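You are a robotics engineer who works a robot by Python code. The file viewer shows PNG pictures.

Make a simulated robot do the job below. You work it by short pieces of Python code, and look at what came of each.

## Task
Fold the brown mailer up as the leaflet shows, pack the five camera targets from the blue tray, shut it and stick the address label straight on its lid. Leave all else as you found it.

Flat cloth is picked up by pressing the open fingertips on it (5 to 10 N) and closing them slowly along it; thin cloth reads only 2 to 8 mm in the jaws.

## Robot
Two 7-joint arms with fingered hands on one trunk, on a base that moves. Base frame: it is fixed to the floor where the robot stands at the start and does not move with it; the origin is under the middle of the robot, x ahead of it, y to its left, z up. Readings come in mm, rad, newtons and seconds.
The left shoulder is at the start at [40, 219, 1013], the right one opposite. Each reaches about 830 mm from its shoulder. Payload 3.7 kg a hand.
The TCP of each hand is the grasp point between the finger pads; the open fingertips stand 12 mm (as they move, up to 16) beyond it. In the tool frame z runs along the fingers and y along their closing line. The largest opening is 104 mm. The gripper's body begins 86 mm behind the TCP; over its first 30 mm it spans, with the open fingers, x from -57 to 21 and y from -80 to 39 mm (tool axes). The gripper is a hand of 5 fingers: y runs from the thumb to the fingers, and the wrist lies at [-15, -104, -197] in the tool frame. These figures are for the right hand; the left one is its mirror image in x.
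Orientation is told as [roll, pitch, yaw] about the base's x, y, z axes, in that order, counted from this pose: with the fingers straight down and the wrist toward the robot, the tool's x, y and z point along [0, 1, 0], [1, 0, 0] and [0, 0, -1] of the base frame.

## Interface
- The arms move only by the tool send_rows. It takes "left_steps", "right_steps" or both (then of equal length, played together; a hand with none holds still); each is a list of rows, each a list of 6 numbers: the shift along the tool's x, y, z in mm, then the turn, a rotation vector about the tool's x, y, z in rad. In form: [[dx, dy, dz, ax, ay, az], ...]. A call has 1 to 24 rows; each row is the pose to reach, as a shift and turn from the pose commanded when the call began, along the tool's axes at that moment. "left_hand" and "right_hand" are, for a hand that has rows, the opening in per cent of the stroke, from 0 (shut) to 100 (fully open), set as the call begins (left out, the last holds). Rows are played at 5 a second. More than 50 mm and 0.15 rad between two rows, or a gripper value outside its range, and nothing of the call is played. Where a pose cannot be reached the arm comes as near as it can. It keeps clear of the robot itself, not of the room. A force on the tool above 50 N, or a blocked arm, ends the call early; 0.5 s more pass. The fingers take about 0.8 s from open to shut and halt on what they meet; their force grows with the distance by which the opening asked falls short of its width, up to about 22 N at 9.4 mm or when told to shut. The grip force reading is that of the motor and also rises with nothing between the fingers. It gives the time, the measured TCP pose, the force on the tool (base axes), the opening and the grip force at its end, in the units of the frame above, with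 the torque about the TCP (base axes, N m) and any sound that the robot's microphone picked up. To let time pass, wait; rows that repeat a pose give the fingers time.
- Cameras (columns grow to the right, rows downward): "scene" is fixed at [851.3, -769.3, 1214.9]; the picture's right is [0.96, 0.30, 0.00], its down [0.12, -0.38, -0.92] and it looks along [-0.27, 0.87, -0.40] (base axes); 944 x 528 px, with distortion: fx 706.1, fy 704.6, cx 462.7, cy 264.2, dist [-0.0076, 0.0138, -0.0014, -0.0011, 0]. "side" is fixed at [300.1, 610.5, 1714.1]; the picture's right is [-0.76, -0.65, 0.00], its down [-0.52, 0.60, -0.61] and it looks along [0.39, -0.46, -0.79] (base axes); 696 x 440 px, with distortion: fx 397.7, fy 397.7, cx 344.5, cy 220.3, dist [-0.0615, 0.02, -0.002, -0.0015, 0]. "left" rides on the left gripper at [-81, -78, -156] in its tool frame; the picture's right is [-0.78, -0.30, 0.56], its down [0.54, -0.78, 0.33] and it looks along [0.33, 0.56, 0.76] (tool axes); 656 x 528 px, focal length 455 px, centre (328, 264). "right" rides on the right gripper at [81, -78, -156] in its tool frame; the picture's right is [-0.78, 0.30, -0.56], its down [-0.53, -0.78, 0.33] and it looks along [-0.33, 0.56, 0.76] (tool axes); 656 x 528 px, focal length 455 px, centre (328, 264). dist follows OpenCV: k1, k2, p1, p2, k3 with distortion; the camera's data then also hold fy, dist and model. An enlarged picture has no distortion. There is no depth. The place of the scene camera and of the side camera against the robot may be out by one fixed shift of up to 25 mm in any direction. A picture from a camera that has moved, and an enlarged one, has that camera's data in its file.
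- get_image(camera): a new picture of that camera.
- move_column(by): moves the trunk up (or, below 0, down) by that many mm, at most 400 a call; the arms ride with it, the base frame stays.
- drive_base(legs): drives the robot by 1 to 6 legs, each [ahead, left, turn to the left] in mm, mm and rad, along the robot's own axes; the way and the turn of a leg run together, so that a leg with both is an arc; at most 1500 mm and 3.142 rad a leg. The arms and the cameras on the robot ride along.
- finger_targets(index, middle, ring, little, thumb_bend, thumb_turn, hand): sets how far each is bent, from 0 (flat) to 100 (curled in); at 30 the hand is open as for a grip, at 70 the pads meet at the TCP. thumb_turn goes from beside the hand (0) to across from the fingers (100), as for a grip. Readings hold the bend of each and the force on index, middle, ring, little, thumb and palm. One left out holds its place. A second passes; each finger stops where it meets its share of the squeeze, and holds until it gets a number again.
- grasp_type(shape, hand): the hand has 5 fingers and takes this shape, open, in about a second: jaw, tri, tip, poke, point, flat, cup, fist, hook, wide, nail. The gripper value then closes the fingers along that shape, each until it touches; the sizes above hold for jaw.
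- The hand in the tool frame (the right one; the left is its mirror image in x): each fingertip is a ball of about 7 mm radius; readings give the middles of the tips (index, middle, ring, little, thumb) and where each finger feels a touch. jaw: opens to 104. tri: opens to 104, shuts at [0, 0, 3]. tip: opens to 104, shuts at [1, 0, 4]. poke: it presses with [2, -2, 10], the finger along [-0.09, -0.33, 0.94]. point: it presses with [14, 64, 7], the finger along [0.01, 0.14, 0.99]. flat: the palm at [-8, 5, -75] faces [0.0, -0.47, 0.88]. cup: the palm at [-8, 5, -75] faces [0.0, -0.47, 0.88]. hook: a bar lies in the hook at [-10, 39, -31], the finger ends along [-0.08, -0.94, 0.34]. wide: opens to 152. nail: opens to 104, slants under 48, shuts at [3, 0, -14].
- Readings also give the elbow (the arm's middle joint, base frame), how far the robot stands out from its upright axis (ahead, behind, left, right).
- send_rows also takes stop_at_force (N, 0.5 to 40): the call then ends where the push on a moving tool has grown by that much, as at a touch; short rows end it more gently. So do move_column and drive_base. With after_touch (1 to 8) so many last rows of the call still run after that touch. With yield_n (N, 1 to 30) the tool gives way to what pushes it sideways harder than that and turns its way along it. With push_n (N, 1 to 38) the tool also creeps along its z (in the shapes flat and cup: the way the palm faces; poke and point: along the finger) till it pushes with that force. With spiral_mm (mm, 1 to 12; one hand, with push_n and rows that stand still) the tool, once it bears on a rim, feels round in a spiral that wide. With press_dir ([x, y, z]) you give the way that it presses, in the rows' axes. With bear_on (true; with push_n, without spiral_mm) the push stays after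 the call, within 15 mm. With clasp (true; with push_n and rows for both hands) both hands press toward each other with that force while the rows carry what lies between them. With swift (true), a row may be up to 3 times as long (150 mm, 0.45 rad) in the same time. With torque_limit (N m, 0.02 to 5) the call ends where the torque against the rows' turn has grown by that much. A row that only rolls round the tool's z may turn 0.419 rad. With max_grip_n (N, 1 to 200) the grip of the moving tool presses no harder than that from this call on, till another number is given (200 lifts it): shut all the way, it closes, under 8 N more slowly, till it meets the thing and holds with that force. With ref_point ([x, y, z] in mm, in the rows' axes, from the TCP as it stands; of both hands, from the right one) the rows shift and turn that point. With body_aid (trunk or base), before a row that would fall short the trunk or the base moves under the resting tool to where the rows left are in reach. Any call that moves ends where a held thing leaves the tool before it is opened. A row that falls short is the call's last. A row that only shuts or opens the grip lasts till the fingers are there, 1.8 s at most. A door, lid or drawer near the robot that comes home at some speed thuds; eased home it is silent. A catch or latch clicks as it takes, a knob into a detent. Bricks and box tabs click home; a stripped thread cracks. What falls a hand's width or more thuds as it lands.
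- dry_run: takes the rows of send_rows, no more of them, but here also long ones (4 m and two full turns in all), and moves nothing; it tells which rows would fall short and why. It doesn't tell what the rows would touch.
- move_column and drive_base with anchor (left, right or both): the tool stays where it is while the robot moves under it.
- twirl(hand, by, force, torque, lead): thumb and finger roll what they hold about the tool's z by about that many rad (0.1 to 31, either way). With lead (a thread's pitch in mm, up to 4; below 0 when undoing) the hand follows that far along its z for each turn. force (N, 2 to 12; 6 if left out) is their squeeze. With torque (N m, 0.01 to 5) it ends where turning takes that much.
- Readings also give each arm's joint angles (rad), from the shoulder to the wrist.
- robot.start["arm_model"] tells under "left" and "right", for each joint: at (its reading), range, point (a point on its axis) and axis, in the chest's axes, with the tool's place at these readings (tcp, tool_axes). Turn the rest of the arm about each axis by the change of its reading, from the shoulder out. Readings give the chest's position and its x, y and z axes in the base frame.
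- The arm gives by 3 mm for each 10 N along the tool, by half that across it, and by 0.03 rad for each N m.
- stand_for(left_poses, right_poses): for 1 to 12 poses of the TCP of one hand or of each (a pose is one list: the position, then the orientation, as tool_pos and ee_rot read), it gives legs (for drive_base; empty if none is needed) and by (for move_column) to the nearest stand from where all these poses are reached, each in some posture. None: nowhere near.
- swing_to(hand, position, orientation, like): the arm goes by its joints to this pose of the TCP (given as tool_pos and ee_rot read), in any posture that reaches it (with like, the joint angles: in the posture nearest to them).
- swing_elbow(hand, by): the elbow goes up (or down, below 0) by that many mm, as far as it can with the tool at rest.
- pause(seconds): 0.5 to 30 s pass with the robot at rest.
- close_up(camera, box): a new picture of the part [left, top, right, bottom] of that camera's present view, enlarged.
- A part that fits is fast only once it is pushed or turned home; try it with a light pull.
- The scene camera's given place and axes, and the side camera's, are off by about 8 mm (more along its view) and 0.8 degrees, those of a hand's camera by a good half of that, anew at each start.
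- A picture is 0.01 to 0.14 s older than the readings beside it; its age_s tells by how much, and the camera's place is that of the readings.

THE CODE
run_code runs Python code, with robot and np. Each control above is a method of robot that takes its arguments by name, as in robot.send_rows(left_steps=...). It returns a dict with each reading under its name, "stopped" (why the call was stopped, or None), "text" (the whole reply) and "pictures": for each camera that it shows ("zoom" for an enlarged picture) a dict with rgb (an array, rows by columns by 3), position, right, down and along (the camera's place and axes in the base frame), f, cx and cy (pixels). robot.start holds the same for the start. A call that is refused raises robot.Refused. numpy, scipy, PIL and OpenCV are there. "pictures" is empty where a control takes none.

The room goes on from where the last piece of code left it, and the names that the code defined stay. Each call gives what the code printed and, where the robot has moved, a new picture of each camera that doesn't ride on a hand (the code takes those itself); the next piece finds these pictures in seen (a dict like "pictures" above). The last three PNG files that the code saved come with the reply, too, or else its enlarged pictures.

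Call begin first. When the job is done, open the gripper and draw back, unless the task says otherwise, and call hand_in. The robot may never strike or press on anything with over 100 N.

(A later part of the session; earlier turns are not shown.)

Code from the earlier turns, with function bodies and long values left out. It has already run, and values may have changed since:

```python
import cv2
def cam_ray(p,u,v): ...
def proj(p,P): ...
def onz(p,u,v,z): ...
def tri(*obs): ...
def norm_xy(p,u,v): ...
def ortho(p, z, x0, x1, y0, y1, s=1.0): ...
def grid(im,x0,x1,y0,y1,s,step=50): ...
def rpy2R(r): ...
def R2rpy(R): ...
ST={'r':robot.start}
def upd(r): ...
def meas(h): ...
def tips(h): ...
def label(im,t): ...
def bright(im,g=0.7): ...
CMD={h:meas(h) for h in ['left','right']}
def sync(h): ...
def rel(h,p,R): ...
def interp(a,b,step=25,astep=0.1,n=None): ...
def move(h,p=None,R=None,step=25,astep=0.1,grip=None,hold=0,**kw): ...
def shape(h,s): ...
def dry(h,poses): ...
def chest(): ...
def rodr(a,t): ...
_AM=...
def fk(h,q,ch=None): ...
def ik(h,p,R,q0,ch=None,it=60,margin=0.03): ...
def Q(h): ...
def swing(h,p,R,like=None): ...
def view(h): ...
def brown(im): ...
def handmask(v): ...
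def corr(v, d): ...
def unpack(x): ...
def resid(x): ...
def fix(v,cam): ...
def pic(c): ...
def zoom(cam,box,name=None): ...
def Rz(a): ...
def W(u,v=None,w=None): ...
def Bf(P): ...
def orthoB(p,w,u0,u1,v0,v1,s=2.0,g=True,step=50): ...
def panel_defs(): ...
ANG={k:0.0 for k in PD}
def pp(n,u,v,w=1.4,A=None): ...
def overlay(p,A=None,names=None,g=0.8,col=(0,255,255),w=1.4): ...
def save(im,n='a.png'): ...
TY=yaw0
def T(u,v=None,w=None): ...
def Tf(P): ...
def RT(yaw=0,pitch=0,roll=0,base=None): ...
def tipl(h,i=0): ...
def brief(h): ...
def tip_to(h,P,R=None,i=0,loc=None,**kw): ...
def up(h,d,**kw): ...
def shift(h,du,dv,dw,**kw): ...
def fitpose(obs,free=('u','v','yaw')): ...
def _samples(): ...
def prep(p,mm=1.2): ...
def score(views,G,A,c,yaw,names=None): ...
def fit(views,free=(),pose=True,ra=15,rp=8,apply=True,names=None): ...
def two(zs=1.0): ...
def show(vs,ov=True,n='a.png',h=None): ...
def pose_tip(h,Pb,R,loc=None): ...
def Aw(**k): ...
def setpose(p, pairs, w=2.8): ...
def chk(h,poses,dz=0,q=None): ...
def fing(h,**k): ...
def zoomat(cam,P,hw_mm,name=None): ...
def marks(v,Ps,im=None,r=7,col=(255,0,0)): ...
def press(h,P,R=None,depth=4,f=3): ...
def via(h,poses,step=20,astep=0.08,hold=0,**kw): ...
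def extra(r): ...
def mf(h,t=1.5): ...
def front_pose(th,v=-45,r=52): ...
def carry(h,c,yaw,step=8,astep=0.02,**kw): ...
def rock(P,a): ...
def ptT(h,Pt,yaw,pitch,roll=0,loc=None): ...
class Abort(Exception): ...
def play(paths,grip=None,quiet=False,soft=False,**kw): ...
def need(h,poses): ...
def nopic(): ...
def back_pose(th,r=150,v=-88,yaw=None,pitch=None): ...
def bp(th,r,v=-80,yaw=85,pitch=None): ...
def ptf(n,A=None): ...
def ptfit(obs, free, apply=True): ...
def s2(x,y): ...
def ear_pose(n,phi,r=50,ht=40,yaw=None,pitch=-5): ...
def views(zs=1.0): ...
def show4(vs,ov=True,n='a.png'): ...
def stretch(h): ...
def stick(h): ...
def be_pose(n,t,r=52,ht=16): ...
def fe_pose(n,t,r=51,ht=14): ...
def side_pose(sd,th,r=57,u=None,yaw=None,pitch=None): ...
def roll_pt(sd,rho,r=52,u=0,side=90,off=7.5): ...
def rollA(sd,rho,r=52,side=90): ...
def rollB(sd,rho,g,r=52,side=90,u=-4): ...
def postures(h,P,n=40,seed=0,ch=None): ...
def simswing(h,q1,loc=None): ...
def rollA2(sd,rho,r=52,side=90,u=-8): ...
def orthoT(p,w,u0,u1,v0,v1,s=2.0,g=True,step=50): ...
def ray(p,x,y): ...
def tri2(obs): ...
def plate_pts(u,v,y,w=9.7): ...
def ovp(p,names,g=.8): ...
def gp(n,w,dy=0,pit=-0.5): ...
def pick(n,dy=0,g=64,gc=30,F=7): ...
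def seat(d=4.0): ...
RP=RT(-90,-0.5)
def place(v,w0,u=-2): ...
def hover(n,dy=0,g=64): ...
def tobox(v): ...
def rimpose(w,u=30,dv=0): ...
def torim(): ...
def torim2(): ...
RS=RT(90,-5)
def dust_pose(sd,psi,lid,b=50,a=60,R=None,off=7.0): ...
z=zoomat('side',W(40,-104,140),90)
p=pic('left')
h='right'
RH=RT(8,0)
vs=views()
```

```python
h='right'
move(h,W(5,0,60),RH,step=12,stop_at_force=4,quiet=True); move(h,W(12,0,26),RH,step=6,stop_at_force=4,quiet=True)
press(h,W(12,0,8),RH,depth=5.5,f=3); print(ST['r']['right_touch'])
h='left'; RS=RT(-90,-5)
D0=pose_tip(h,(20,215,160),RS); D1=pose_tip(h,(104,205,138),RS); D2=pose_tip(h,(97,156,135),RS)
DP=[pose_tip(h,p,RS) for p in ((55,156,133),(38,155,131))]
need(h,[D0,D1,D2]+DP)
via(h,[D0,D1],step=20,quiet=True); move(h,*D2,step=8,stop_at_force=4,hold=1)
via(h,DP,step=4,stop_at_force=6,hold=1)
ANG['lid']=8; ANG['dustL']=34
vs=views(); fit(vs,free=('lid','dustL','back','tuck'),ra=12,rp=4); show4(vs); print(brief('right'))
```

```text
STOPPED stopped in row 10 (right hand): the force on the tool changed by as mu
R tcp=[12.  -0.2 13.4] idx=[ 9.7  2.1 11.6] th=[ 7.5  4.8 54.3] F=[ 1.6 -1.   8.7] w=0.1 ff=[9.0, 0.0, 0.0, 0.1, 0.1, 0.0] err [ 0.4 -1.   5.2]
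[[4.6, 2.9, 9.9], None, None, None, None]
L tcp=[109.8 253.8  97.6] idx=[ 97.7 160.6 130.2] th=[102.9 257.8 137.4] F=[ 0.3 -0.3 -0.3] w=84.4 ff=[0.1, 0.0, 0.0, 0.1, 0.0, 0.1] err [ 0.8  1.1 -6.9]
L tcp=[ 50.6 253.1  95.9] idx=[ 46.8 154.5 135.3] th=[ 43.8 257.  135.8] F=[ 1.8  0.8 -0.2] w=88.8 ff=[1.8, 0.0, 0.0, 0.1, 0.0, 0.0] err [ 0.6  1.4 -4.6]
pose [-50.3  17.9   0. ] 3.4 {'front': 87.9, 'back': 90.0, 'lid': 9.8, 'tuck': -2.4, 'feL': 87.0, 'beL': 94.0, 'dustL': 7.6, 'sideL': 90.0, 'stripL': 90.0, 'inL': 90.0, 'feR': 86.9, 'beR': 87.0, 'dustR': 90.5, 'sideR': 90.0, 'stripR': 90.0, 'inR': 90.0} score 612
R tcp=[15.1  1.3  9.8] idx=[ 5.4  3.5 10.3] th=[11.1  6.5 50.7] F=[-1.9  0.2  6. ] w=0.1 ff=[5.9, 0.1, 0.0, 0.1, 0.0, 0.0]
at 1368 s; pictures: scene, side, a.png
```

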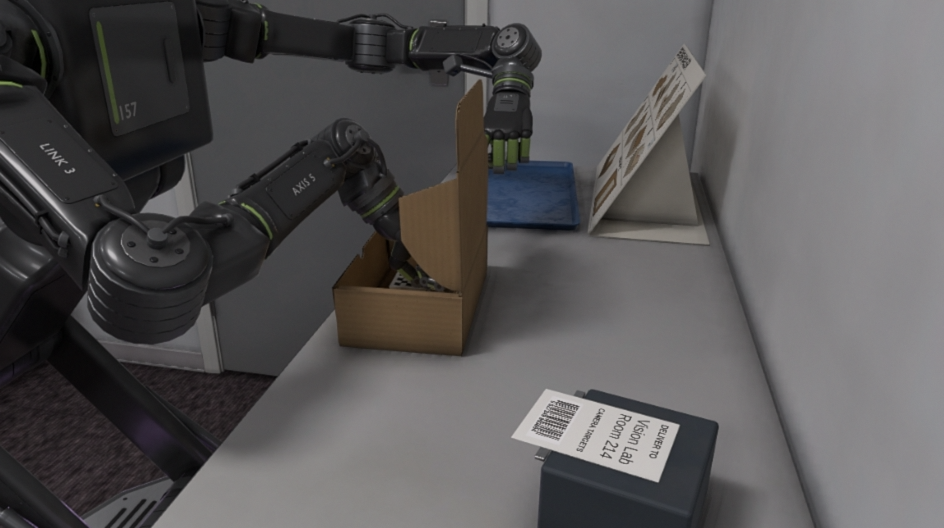

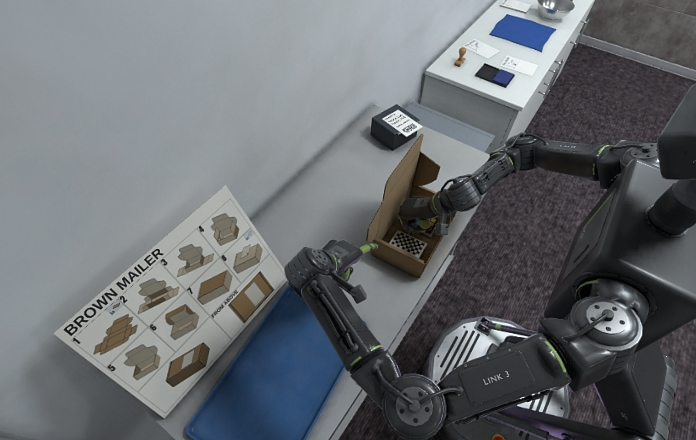

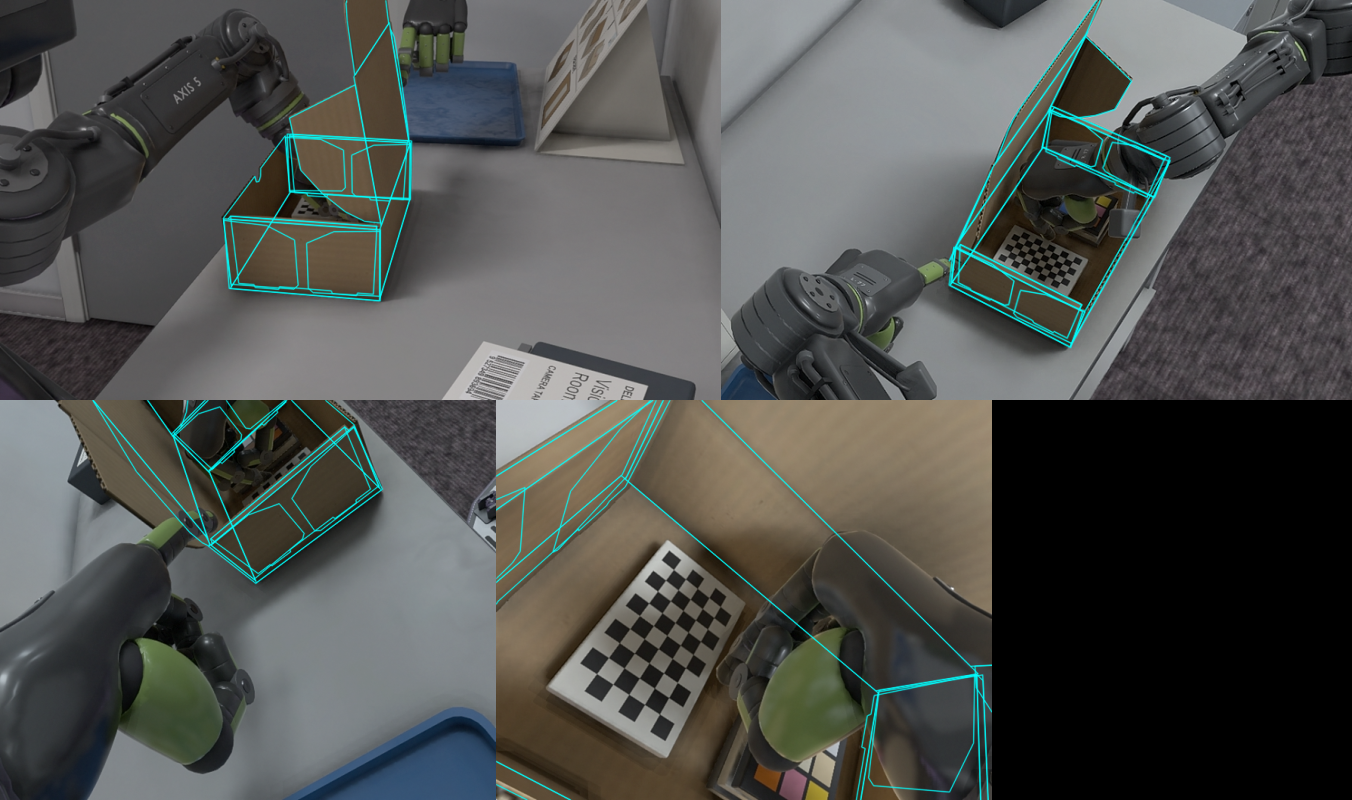

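```python
h='left'; sync(h); move(h,*pose_tip(h,(98,160,138),RT(-90,-5)),step=6,quiet=True)
h='right'; sync(h); up(h,12,step=3,quiet=True); move(h,W(-25,0,135),RT(8,0),step=12,quiet=True)
shape(h,'tip'); move(h,grip=0,hold=6); print(ST['r']['right_fingertips'])
ANG['lid']=3; ANG['dustL']=3
vs=views(); fit(vs,free=('lid','dustL','back','tuck'),ra=6,rp=4); show4(vs)
RH=RT(5,-1)
move(h,W(5,0,60),RH,step=12,stop_at_force=4,quiet=True); move(h,W(8,0,26),RH,step=6,stop_at_force=4,quiet=True)
press(h,W(8,0,8),RH,depth=7,f=3); print(ST['r']['right_touch'])
```

```text
R tcp=[-26.2  -1.3 131. ] idx=[-21.7   1.  126.9] th=[-27.9  -4.6 129. ] F=[0.6 0.5 0.3] w=0.0 ff=[0.0, 0.0, 0.0, 0.1, 0.1, 0.0] err [-1.2 -1.3 -4. ]
[[1.7, 4.8, 4.1], [-9.0, -2.6, -57.7], [-24.9, -5.8, -64.2], [-37.0, -6.5, -70.1], [-3.0, -2.1, 2.0]]
pose [-40.7  19.1   0. ] -0.5 {'front': 87.9, 'back': 85.4, 'lid': 2.3, 'tuck': -7.9, 'feL': 87.0, 'beL': 94.0, 'dustL': -6.2, 'sideL': 90.0, 'stripL': 90.0, 'inL': 90.0, 'feR': 86.9, 'beR': 87.0, 'dustR': 90.5, 'sideR': 90.0, 'stripR': 90.0, 'inR': 90.0} score 624
STOPPED stopped in row 8 (right hand): the force on the tool changed by as muc
R tcp=[ 6.2 -1.3 15.2] idx=[10.2  1.4 11. ] th=[ 4.7 -5.  13.2] F=[-0.4 -1.4 11.7] w=0.0 ff=[0.0, 0.1, 0.1, 0.0, 0.1, 0.0] err [1.2 0.1 7.3]
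Traceback (most recent call last):
  File "code160", line 8, in <module>
    press(h,W(8,0,8),RH,depth=7,f=3); print(ST['r']['right_touch'])
                                            ~~~~~~~^^^^^^^^^^^^^^^
KeyError: 'right_touch'
at 1392 s; pictures: scene, side, a.png
```

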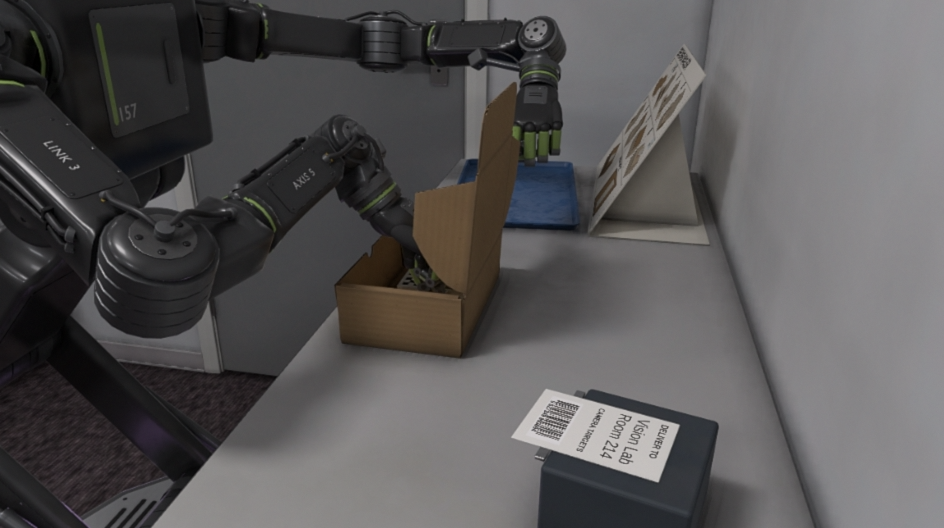

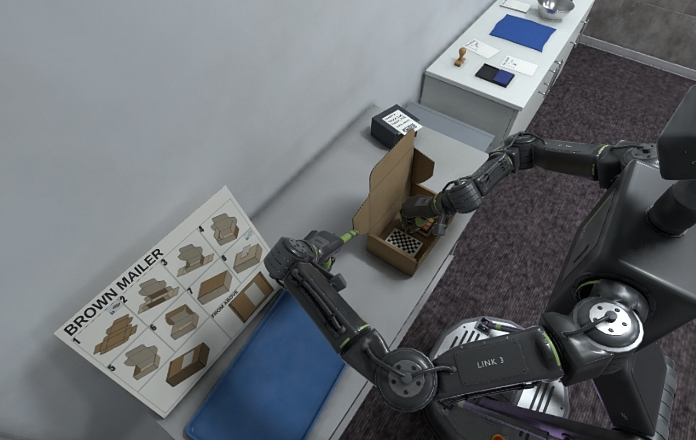

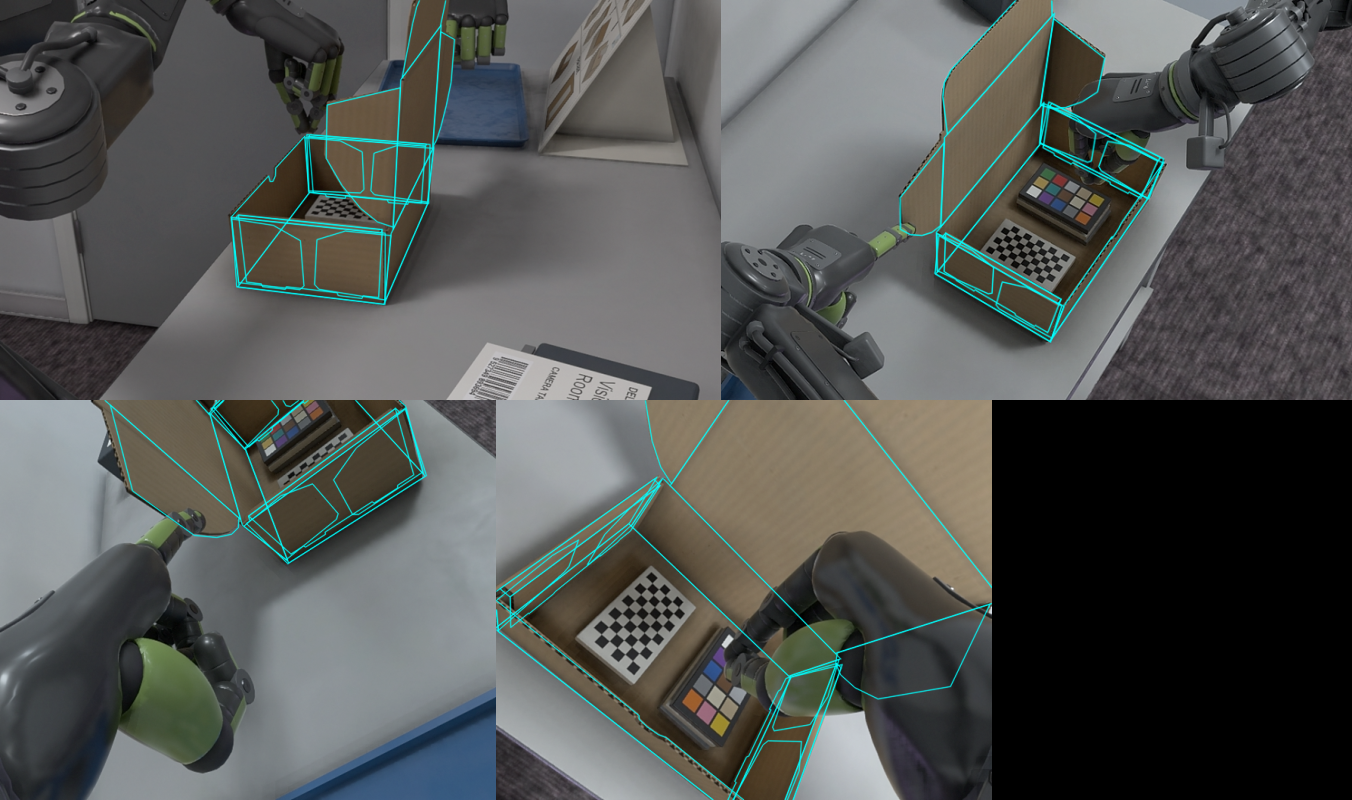

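```python
print(brief('left')); print(brief('right')); print(ST['r']['right_wrist_torque'])
vs=views(); fit(vs,free=('lid','dustL','back','tuck'),ra=6,rp=4)
print(brief('left'), pp('dustL',143.5+62,160).round(1))
z=zoomat('side',tips('left')[0],60); a=proj(vs[2],tips('left')[0])[0]; z2=zoom('left',[a[0]-100,a[1]-90,a[0]+100,a[1]+70])
z3=zoomat('side',W(0,0,30),110)
show([z,z2],ov=False); show([z3,vs[3]],ov=False,n='b.png')
```

```text
L tcp=[ 83.  262.2 107. ] idx=[ 76.  168.8 140.1] th=[ 75.6 266.2 146.7] F=[-0.9  0.1  0.2] w=85.1 ff=[0.0, 0.0, 0.0, 0.0, 0.0, 0.0]
R tcp=[ 6.2 -1.3 15.2] idx=[10.2  1.4 11. ] th=[ 4.7 -5.  13.2] F=[-0.4 -1.4 11.7] w=0.0 ff=[0.0, 0.1, 0.1, 0.0, 0.1, 0.0]
[0.05, -0.03, 0.02]
pose [-40.7  18.7   0. ] -1.7 {'front': 87.9, 'back': 85.4, 'lid': 0.5, 'tuck': -0.7, 'feL': 87.0, 'beL': 94.0, 'dustL': -2.2, 'sideL': 90.0, 'stripL': 90.0, 'inL': 90.0, 'feR': 86.9, 'beR': 87.0, 'dustR': 90.5, 'sideR': 90.0, 'stripR': 90.0, 'inR': 90.0} score 575
L tcp=[ 77.6 264.3 107. ] idx=[ 72.5 170.8 140.1] th=[ 70.1 268.1 146.7] F=[-0.9  0.1  0.2] w=85.1 ff=[0.0, 0.0, 0.0, 0.0, 0.0, 0.0] [ 83.8 160.  134.9]
at 1392 s; pictures: a.png, b.png
```

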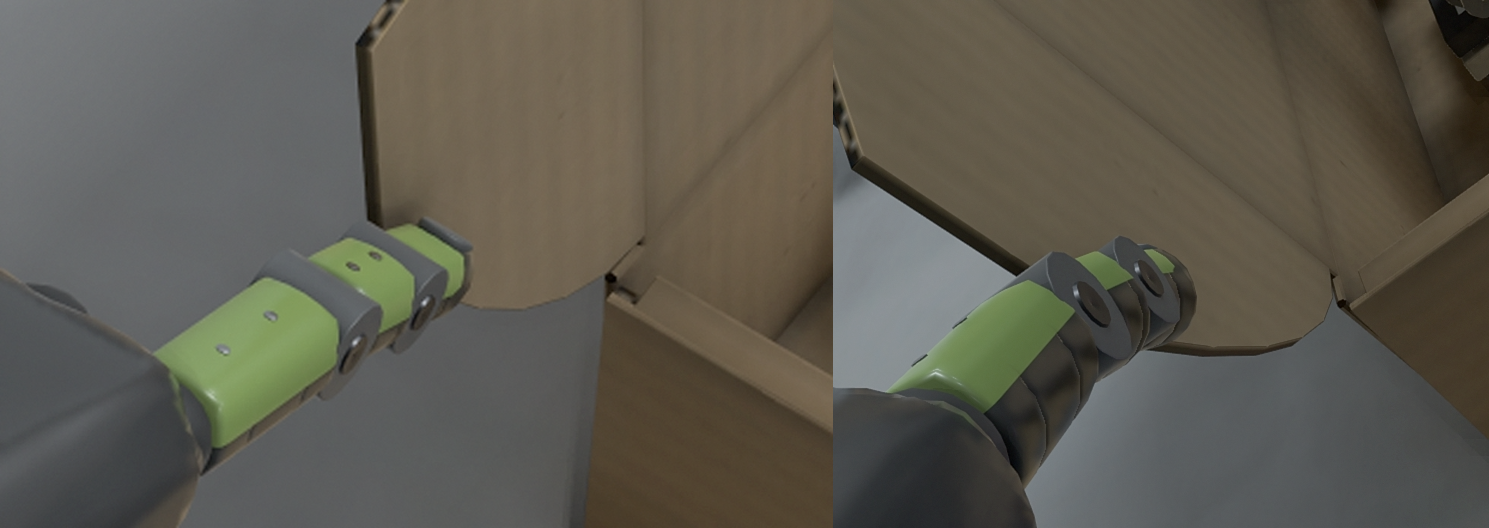

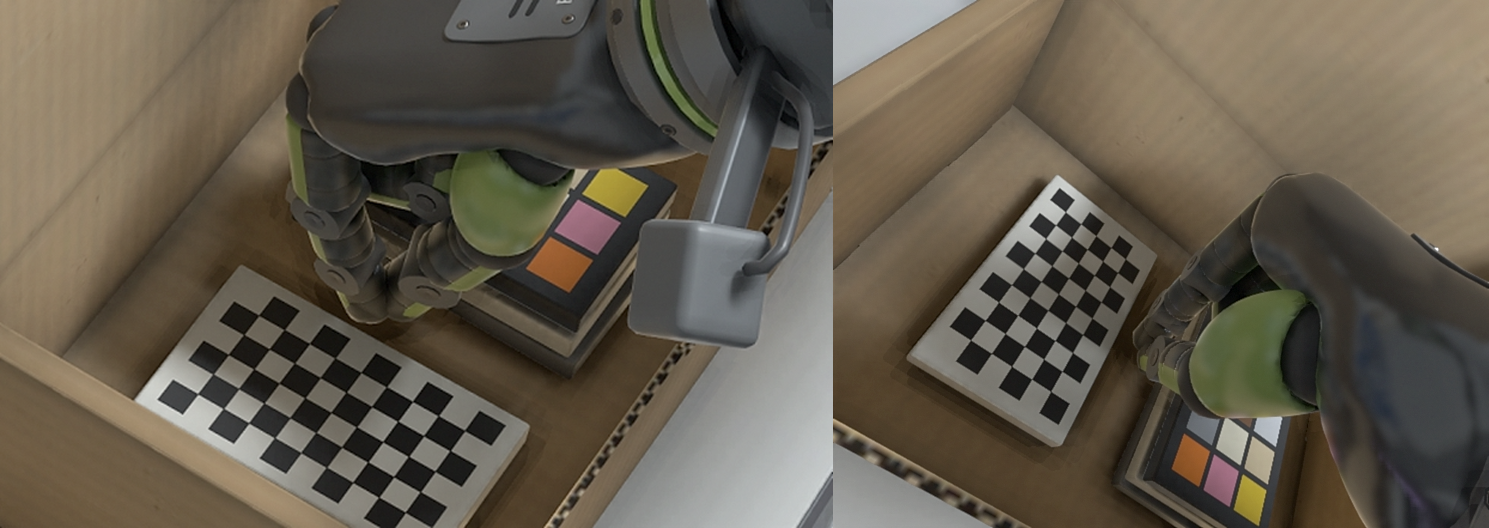

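```python
up('right',-3,step=1,hold=3)
h='left'; RS=RT(-90,-5); sync(h)
via(h,[pose_tip(h,(66,205,145),RS),pose_tip(h,(106,205,145),RS)],step=10,quiet=True)
move(h,*pose_tip(h,(103,152,143),RS),step=8,stop_at_force=4,hold=1)
via(h,[pose_tip(h,p,RS) for p in ((60,151,141),(36,149,138))],step=3,stop_at_force=6,hold=1)
ANG['lid']=8; ANG['dustL']=30; ANG['back']=90
vs=views(); fit(vs,free=('lid','dustL','back'),ra=12,rp=5); show4(vs); print(brief('right')); print(brief('left'))
```

```text
R tcp=[ 6.7 -0.6 15.1] idx=[10.9  1.5 12.2] th=[ 5.3 -4.4 13.1] F=[-4.1 -2.6 16.4] w=0.0 ff=[0.0, 0.0, 0.0, 0.0, 0.0, 0.0] err [ 1.7  0.2 10.2]
L tcp=[115.4 247.8 111.9] idx=[103.4 154.9 145. ] th=[108.6 252.1 151.7] F=[ 0.2 -1.4 -0.1] w=85.2 ff=[0.1, 0.1, 0.0, 0.0, 0.0, 0.0] err [ 0.4 -0.9 -0.6]
L tcp=[ 48.5 245.8 106.3] idx=[ 34.7 153.4 137.4] th=[ 41.5 249.9 146.1] F=[3.1 0.7 0. ] w=83.8 ff=[2.0, 0.1, 0.1, 0.0, 0.0, 0.0] err [ 0.5  0.1 -1.2]
pose [-40.5  19.3   0. ] -1.6 {'front': 87.9, 'back': 90.0, 'lid': 7.2, 'tuck': -0.7, 'feL': 87.0, 'beL': 94.0, 'dustL': 19.9, 'sideL': 90.0, 'stripL': 90.0, 'inL': 90.0, 'feR': 86.9, 'beR': 87.0, 'dustR': 90.5, 'sideR': 90.0, 'stripR': 90.0, 'inR': 90.0} score 625
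R tcp=[ 6.1 -0.1 14.2] idx=[10.4  2.1 11.3] th=[ 4.7 -3.9 12.2] F=[-4.2 -3.1 17.1] w=0.0 ff=[0.0, 0.1, 0.0, 0.0, 0.0, 0.0]
L tcp=[ 48.7 245.1 106.3] idx=[ 34.7 152.7 137.4] th=[ 41.7 249.3 146.1] F=[3.1 0.7 0. ] w=83.8 ff=[2.0, 0.1, 0.1, 0.0, 0.0, 0.0]
at 1404 s; pictures: scene, side, a.png
```

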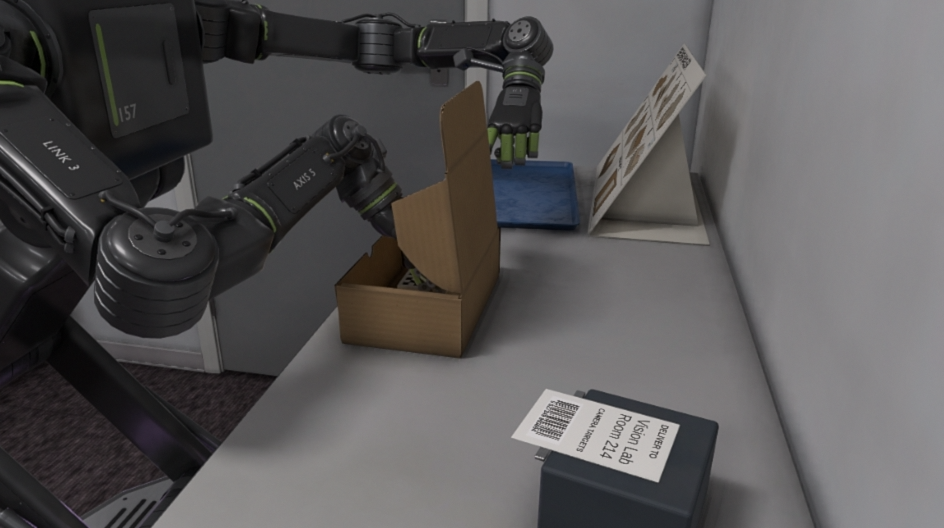

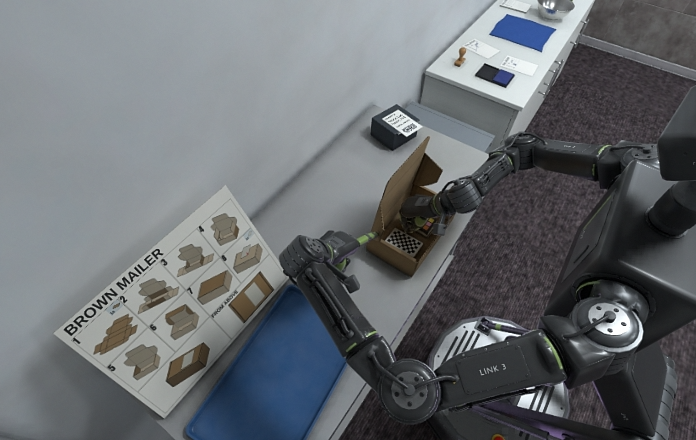

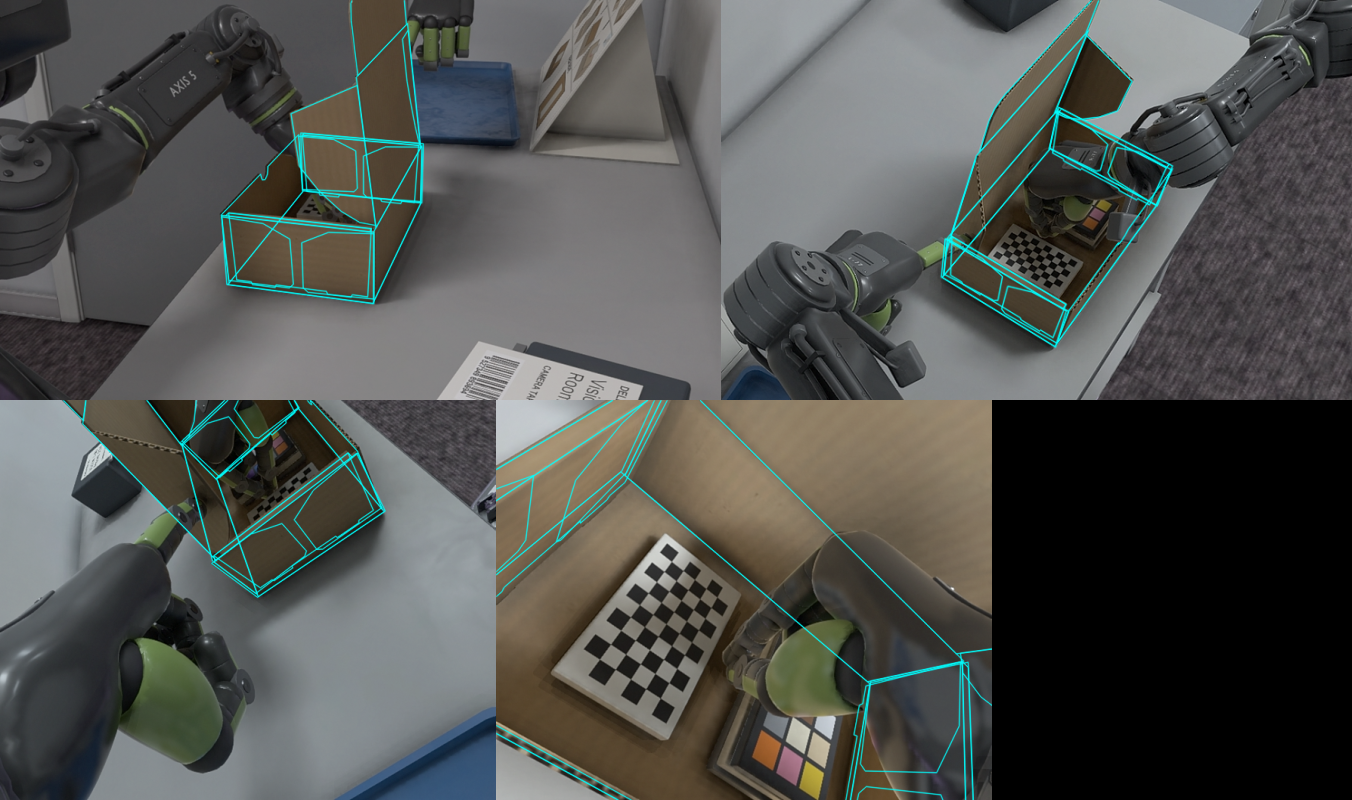

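```python
h='left'
lidf=lambda ps: np.interp(ps,[45,70,100,122],[7,5,0,-4])
play({h:[dust_pose('L',ps,lidf(ps),b=np.interp(ps,[40,60],[52,47]),a=66) for ps in list(np.arange(46,123,4.))+[122]]},stop_at_force=7)
ANG['lid']=-3; ANG['dustL']=122
vs=views(); fit(vs,free=('lid','dustL','back'),ra=8,rp=4); show4(vs,n='b.png')
play({h:[dust_pose('L',ps,-3,b=48,a=66) for ps in np.arange(117,74,-5.)]+[pose_tip(h,(15,165,150),RS)]*2})
ANG['dustL']=87
vs=views(); fit(vs,free=('lid','dustL','back'),ra=8,rp=3); 
z=zoomat('side',W(40,104,140),90); show([z,vs[2]])
```

```text
L tcp=[ 44.6 182.9 112.8] idx=[ 28.7  85.8 151.4] th=[ 37.5 187.3 152.6] F=[-0.8  1.5 -0.8] w=88.8 ff=[1.4, 0.0, 0.0, 0.1, 0.1, 0.0] err [ 0.7 -0.5  1. ]
pose [-40.9  20.    0. ] -1.2 {'front': 87.9, 'back': 90.0, 'lid': -5.2, 'tuck': -0.7, 'feL': 87.0, 'beL': 94.0, 'dustL': 124.1, 'sideL': 90.0, 'stripL': 90.0, 'inL': 90.0, 'feR': 86.9, 'beR': 87.0, 'dustR': 90.5, 'sideR': 90.0, 'stripR': 90.0, 'inR': 90.0} score 631
L tcp=[ 25.4 259.9 122.8] idx=[ 13.2 167.1 155.6] th=[ 18.3 264.3 162.5] F=[-0.3 -0.6  0.2] w=84.9 ff=[0.0, 0.1, 0.0, 0.0, 0.1, 0.1] err [-2.4 -1.7  3.3]
pose [-40.2  19.    0. ] -1.2 {'front': 87.9, 'back': 90.0, 'lid': -3.4, 'tuck': -0.7, 'feL': 87.0, 'beL': 94.0, 'dustL': 85.0, 'sideL': 90.0, 'stripL': 90.0, 'inL': 90.0, 'feR': 86.9, 'beR': 87.0, 'dustR': 90.5, 'sideR': 90.0, 'stripR': 90.0, 'inR': 90.0} score 625
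at 1412 s; pictures: scene, side, b.png, a.png
```

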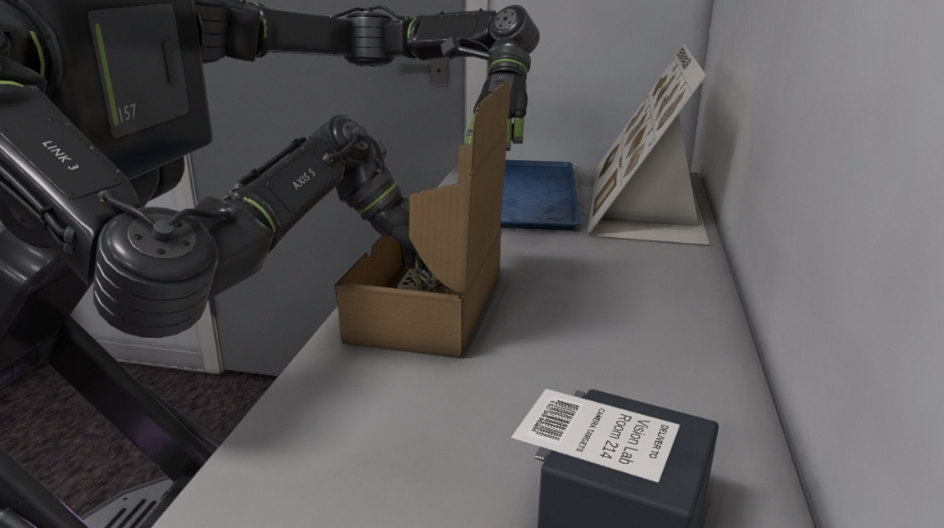

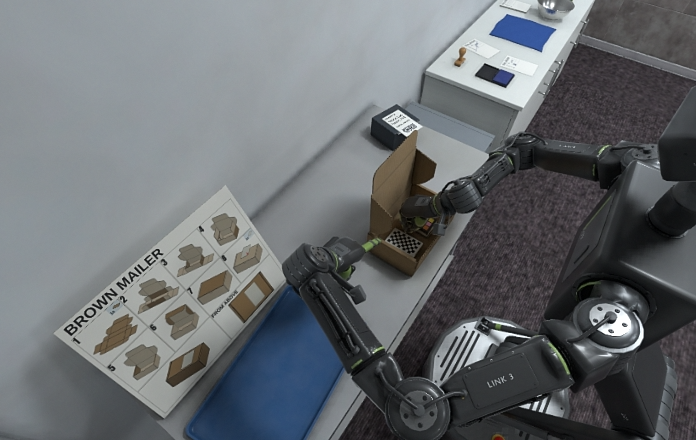

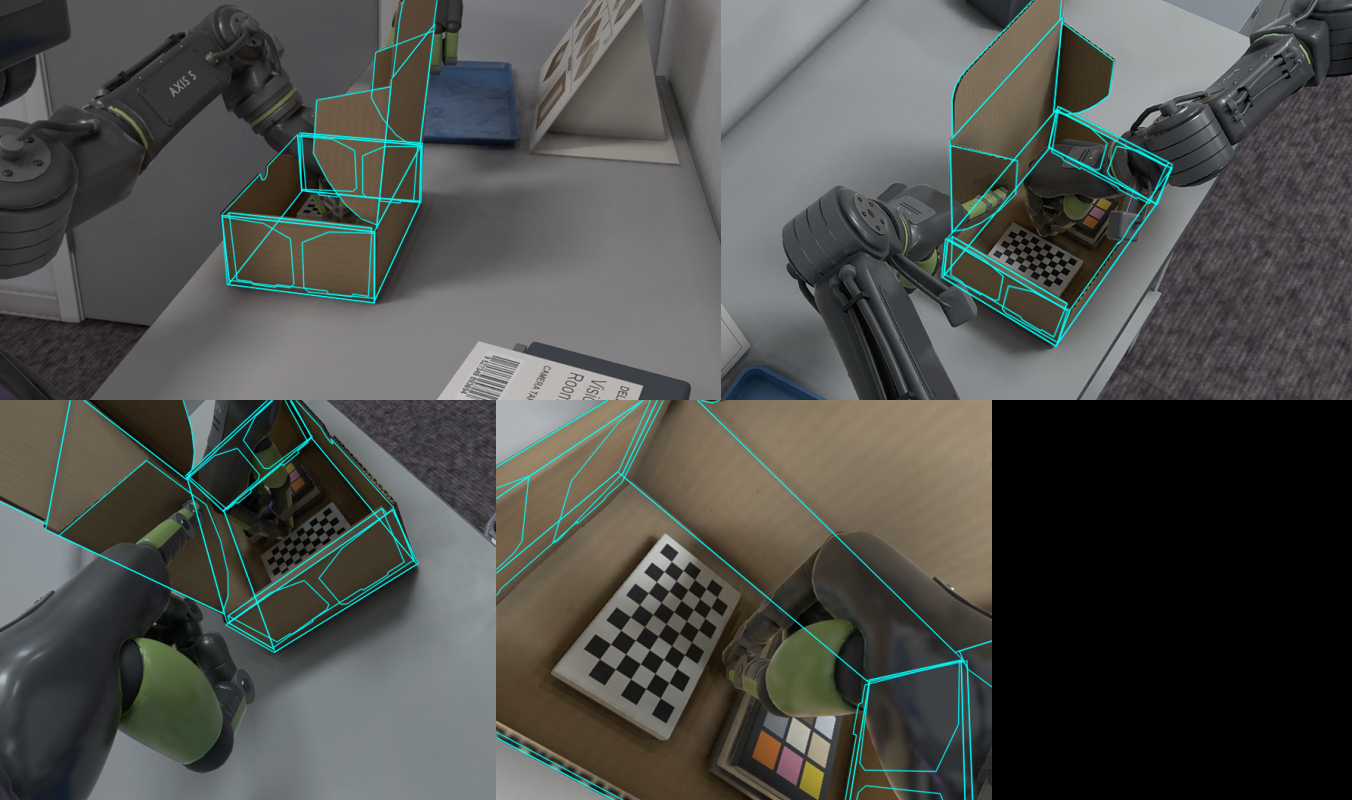

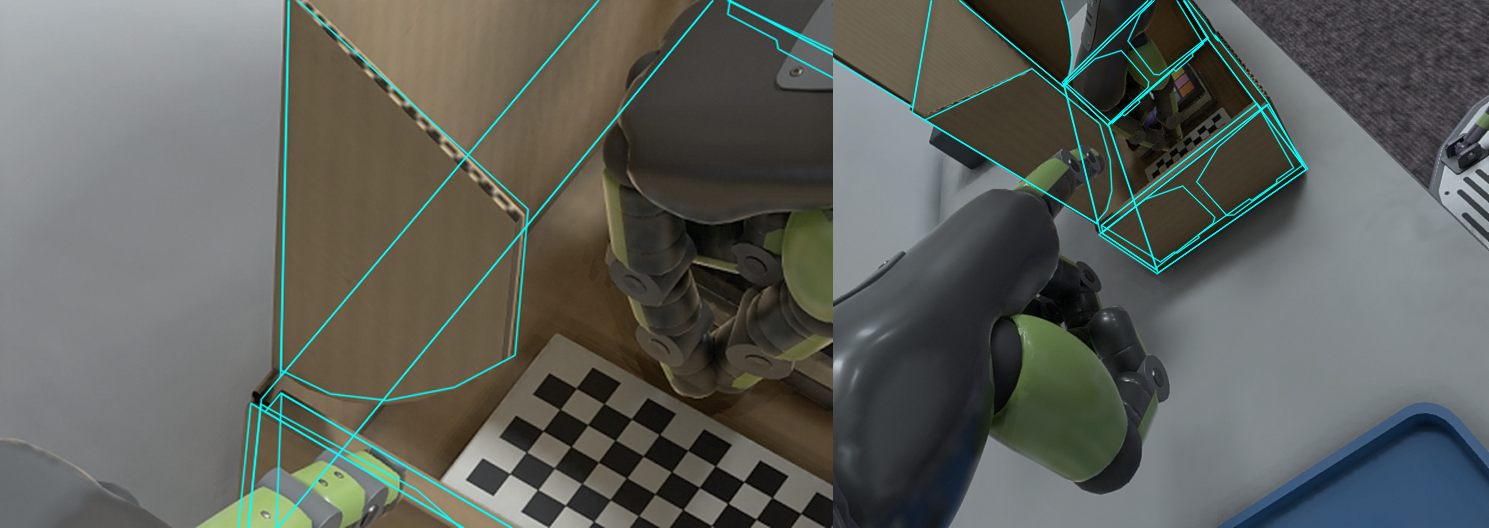

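```python
ANG['dustL']=87.5
h='left'; via(h,[pose_tip(h,(-20,220,170),RT(-90,-5)),(W(-90,300,190),RT(-70,0))],quiet=True)
h='right'; sync(h); up(h,14,step=3,quiet=True); move(h,W(-10,0,100),RT(5,0),step=12,quiet=True); move(h,W(-60,-10,150),RT(5,-10),quiet=True)
move(h,W(-70,-60,215),RT(-5,-45),quiet=True); shape(h,'tri'); move(h,grip=40,hold=3)
vs=views(); fit(vs,free=('lid','dustL','dustR','back','tuck','front'),ra=4,rp=3); show4(vs,n='b.png')
show([vs[3]],h=800)
def tuck_pose(psi,lid,pitch,r=42,v=0):
    h='right'; return pose_tip(h,pp('tuck',283+r,v,1.4,Aw(tuck=psi,lid=lid)),RT(0,pitch),loc=(0,0,3.5))
TP=[tuck_pose(0,-3,0),tuck_pose(20,-6,-30),tuck_pose(50,-8,-55),tuck_pose(80,-10,-72),tuck_pose(98,-12,-80)]
chk(h,[(TP[0][0]+[0,0,45],TP[0][1])]+TP); print(dry(h,[(TP[0][0]+[0,0,45],TP[0][1])]+TP).split('\n')[0])
```

```text
>> right hand out of reach, approached as far as the arm can: row 6 (row 6: joint 4, 6 at its end (1 is at the shoulder); short by 7.0 mm and 0.052 rad)
R tcp=[-64.9 -48.5 193.1] idx=[-59.5 -47.1 193.3] th=[-65.5 -53.6 190.7] F=[-0.3 -0.2  0.2] w=0.0 ff=[0.0, 0.1, 0.0, 0.1, 0.0, 0.0]
Traceback (most recent call last):
  File "code164", line 4, in <module>
    move(h,W(-70,-60,215),RT(-5,-45),quiet=True); shape(h,'tri'); move(h,grip=40,hold=3)
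    ~~~~^^^^^^^^^^^^^^^^^^^^^^^^^^^^^^^^^^^^^^^^
  File "code7", line 47, in move
    return play({h:path},grip=None if grip is None else {h:grip},**kw)
  File "code48", line 22, in play
    raise Abort('fell short')
Abort: fell short
at 1420 s; pictures: scene, side
```

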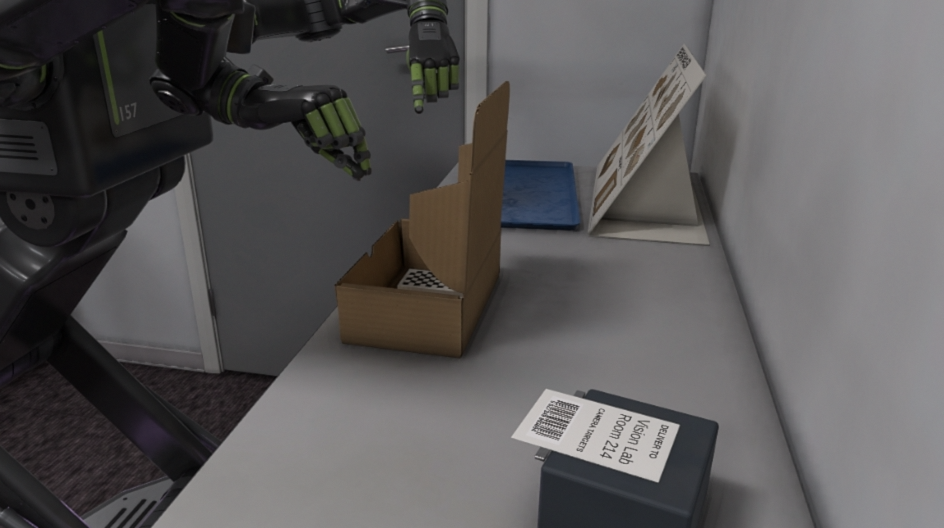

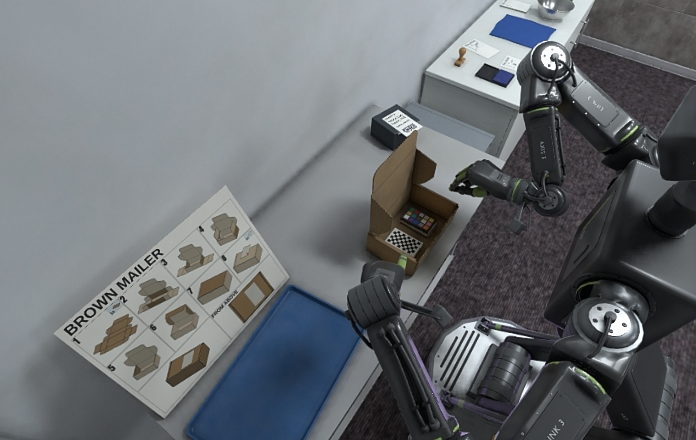

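```python
h='right'
def tuck_pose(psi,lid,pitch,r=42,v=0):
    h='right'; return pose_tip(h,pp('tuck',283+r,v,1.4,Aw(tuck=psi,lid=lid)),RT(0,pitch),loc=(0,0,3.5))
TP=[tuck_pose(0,-3,0),tuck_pose(20,-6,-30),tuck_pose(50,-8,-55),tuck_pose(80,-10,-72),tuck_pose(98,-12,-80)]
print(Q(h).round(2))
c,C=chest()
for du,dv,dz in ((-90,0,0),(-90,80,0),(-120,100,-60),(-60,60,-60)):
    ch=(c+Rz(TY)@[du,dv,dz],C); print(du,dv,dz)
    out=postures(h,TP[-1],16,ch=ch)[:2]
    for m,q,e in out:
        s=''
        for P in TP[::-1]:
            q,e1,e2=ik(h,*P,q,ch); lo,hi=_AM[h]['rng'].T; s+=f' | {min((q-lo).min(),(hi-q).min()):.2f} {e1:.0f}'
            if P is TP[-1]: q1=q.copy(); el=Tf(fk(h,q,ch)[2][3]).round(0)
        print('  ',q1.round(2),el,s,q.round(2))
```

```text
[ 1.98  0.16 -2.04  2.51  0.64 -2.01  2.39]
-90 0 0
   [ 0.97  0.3  -1.42  1.65  2.09  1.35 -1.46] [-292. -271.  156.]  | 0.66 0 | 0.56 0 | 0.11 0 | 0.04 0 | 0.03 16 [ 1.23 -0.37 -0.1   1.16  2.83  1.78 -2.89]
   [ 0.64  0.18 -0.98  1.65 -1.32 -1.    1.53] [-352. -234.   80.]  | 0.58 0 | 0.55 0 | 0.47 0 | 0.33 0 | 0.20 0 [ 1.31 -0.2  -0.4   1.11  0.09 -1.8   0.48]
-90 80 0
   [ 0.73  0.47 -1.11  1.79 -1.17 -1.09  1.66] [-347. -244.  117.]  | 0.72 0 | 0.61 0 | 0.54 0 | 0.49 0 | 0.26 0 [ 1.39  0.18 -0.74  1.27  0.59 -1.75  0.65]
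   [ 0.55  0.36 -0.85  1.79 -1.28 -0.89  1.57] [-379. -213.   76.]  | 0.72 0 | 0.61 0 | 0.54 0 | 0.47 0 | 0.19 0 [ 1.3   0.07 -0.53  1.27  0.36 -1.82  0.51]
-120 100 -60
   [ 0.76  0.44 -0.89  1.79 -1.04 -0.92  1.5 ] [-368. -217.   62.]  | 0.72 0 | 0.64 0 | 0.62 0 | 0.51 0 | 0.30 0 [ 1.56  0.13 -0.7   0.98  0.6  -1.7   0.5 ]
   [ 0.7   0.4  -0.81  1.79 -1.06 -0.86  1.45] [-376. -204.   47.]  | 0.72 0 | 0.64 0 | 0.62 0 | 0.50 0 | 0.28 0 [ 1.54  0.1  -0.63  0.98  0.53 -1.72  0.47]
-60 60 -60
   [ 0.58  0.31 -0.83  1.97 -1.1  -0.94  1.27] [-339. -217.   18.]  | 0.54 0 | 0.46 0 | 0.45 0 | 0.27 0 | 0.04 0 [ 1.41  0.01 -0.51  1.29  0.37 -1.97  0.54]
   [ 1.07  0.53 -1.41  1.97  2.24  1.4  -1.56] [-268. -278.  134.]  | 0.54 0 | 0.38 0 | 0.03 0 | 0.03 0 | 0.03 7 [ 1.33 -0.34 -0.02  1.27  2.83  1.98 -2.97]
at 1420 s; pictures: none, as the robot has not moved
```

```python
r=upd(robot.drive_base(legs=[[-90,70,0]])); print(extra(r)); sync('left'); sync('right')
h='right'; shape(h,'tri'); move(h,grip=40,hold=3,quiet=True)
Pv=(W(-60,-20,260),RT(0,-35))
q,e1,e2=ik(h,*Pv,np.array([1.0,0.4,-1.0,1.8,0.0,-1.4,1.0]),chest()); print(q.round(2),e1); simswing(h,q,loc=(0,0,5))
```

```text
[ 1.05  0.46 -0.89  2.34  0.11 -1.87  1.  ] 0.0011513020316866382
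 tip [-156.   22.  191.] tcp [-159.   22.  195.] wrist [-362.   18.  290.] elbow [-212. -181.  445.]
 tip [-164.   62.  195.] tcp [-167.   61.  199.] wrist [-361.   31.  306.] elbow [-200. -195.  401.]
 tip [-161.   86.  210.] tcp [-164.   85.  214.] wrist [-352.   36.  325.] elbow [-195. -210.  357.]
 tip [-146.   91.  230.] tcp [-149.   90.  234.] wrist [-336.   32.  342.] elbow [-197. -225.  312.]
 tip [-120.   75.  247.] tcp [-123.   74.  251.] wrist [-313.   18.  355.] elbow [-206. -241.  270.]
 tip [-88.  37. 257.] tcp [-91.  37. 261.] wrist [-286.   -4.  362.] elbow [-222. -258.  229.]
 tip [-57. -20. 256.] tcp [-60. -20. 260.] wrist [-259.  -35.  362.] elbow [-244. -275.  193.]
at 1425 s; pictures: scene, side
```

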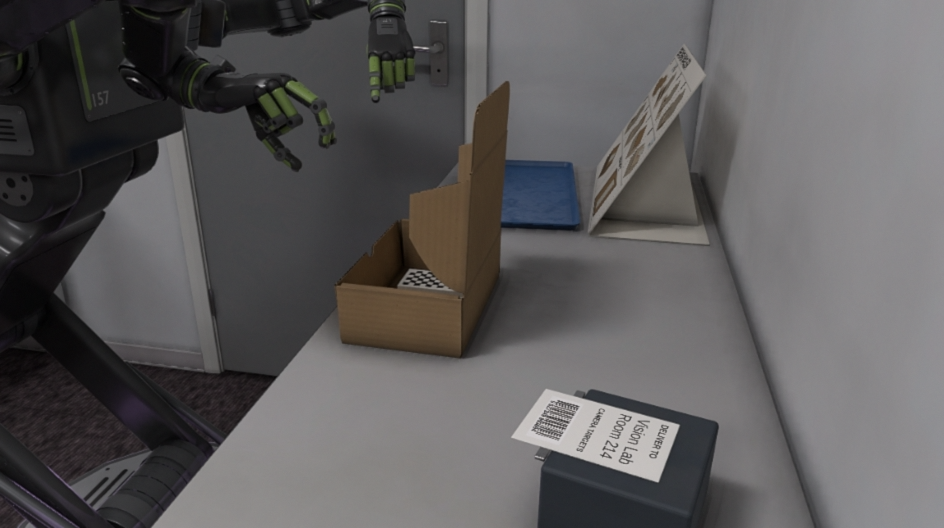

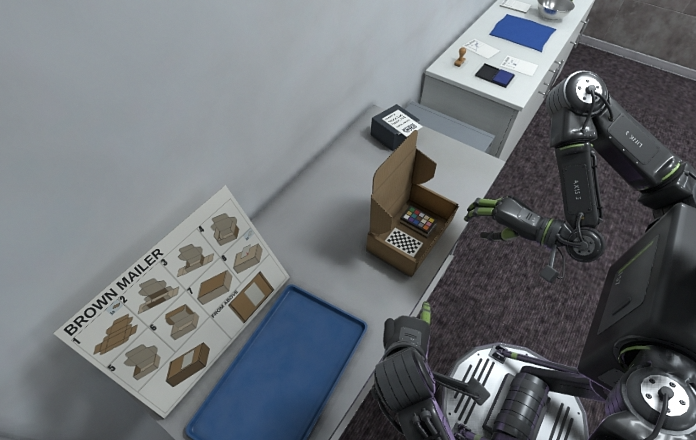

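```python
h='right'
swing(h,*Pv,like=q)
vs=views(); fit(vs,free=('lid','dustL','dustR','back','tuck','front'),ra=4,rp=3)
show([vs[3]],h=800)
TP=[tuck_pose(0,-3,0),tuck_pose(20,-6,-30),tuck_pose(50,-8,-55),tuck_pose(80,-10,-72),tuck_pose(98,-12,-80)]
Ap=(TP[0][0]+[0,0,50],TP[0][1])
chk(h,[Ap]+TP); print(dry(h,[Ap]+TP).split('\n')[0])
```

```text
R tcp=[-59.1 -19.9 260.7] idx=[-34.3 -11.6 273.4] th=[-81.6 -20.4 241. ] F=[ 0.1  0.4 -0.2] w=40.0 ff=[0.1, 0.0, 0.0, 0.0, 0.0, 0.0] [ 1.361  0.6   -1.183  2.334  0.319 -1.808  1.316]
pose [-40.1  19.8   0. ] -1.1 {'front': 87.3, 'back': 90.2, 'lid': -3.8, 'tuck': -0.1, 'feL': 87.0, 'beL': 94.0, 'dustL': 83.6, 'sideL': 90.0, 'stripL': 90.0, 'inL': 90.0, 'feR': 86.9, 'beR': 87.0, 'dustR': 86.2, 'sideR': 90.0, 'stripR': 90.0, 'inR': 90.0} score 786
 q [ 1.66  0.23 -1.05  1.14  0.91 -1.66  0.76] err 0.1 0.0 elbow [-240. -181.  361.] wrist [-65.   5. 505.]
 q [ 1.56  0.27 -1.07  1.24  0.88 -1.61  0.81] err 0.1 0.0 elbow [-240. -193.  329.] wrist [-65.   5. 455.]
 q [ 1.41  0.47 -1.2   1.76  0.39 -1.44  1.16] err 0.0 0.0 elbow [-261. -252.  284.] wrist [-156.    7.  374.]
 q [ 1.24  0.54 -1.36  1.95 -0.25 -1.38  1.44] err 0.0 0.0 elbow [-282. -272.  237.] wrist [-203.    8.  272.]
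 q [ 1.11  0.54 -1.47  1.88 -0.76 -1.36  1.66] err 0.0 0.0 elbow [-296. -272.  200.] wrist [-208.    8.  188.]
 q [ 1.06  0.52 -1.52  1.78 -0.98 -1.37  1.79] err 0.1 0.0 elbow [-300. -264.  184.] wrist [-198.    8.  145.]
every row is in reach
at 1427 s; pictures: scene, side, a.png
```

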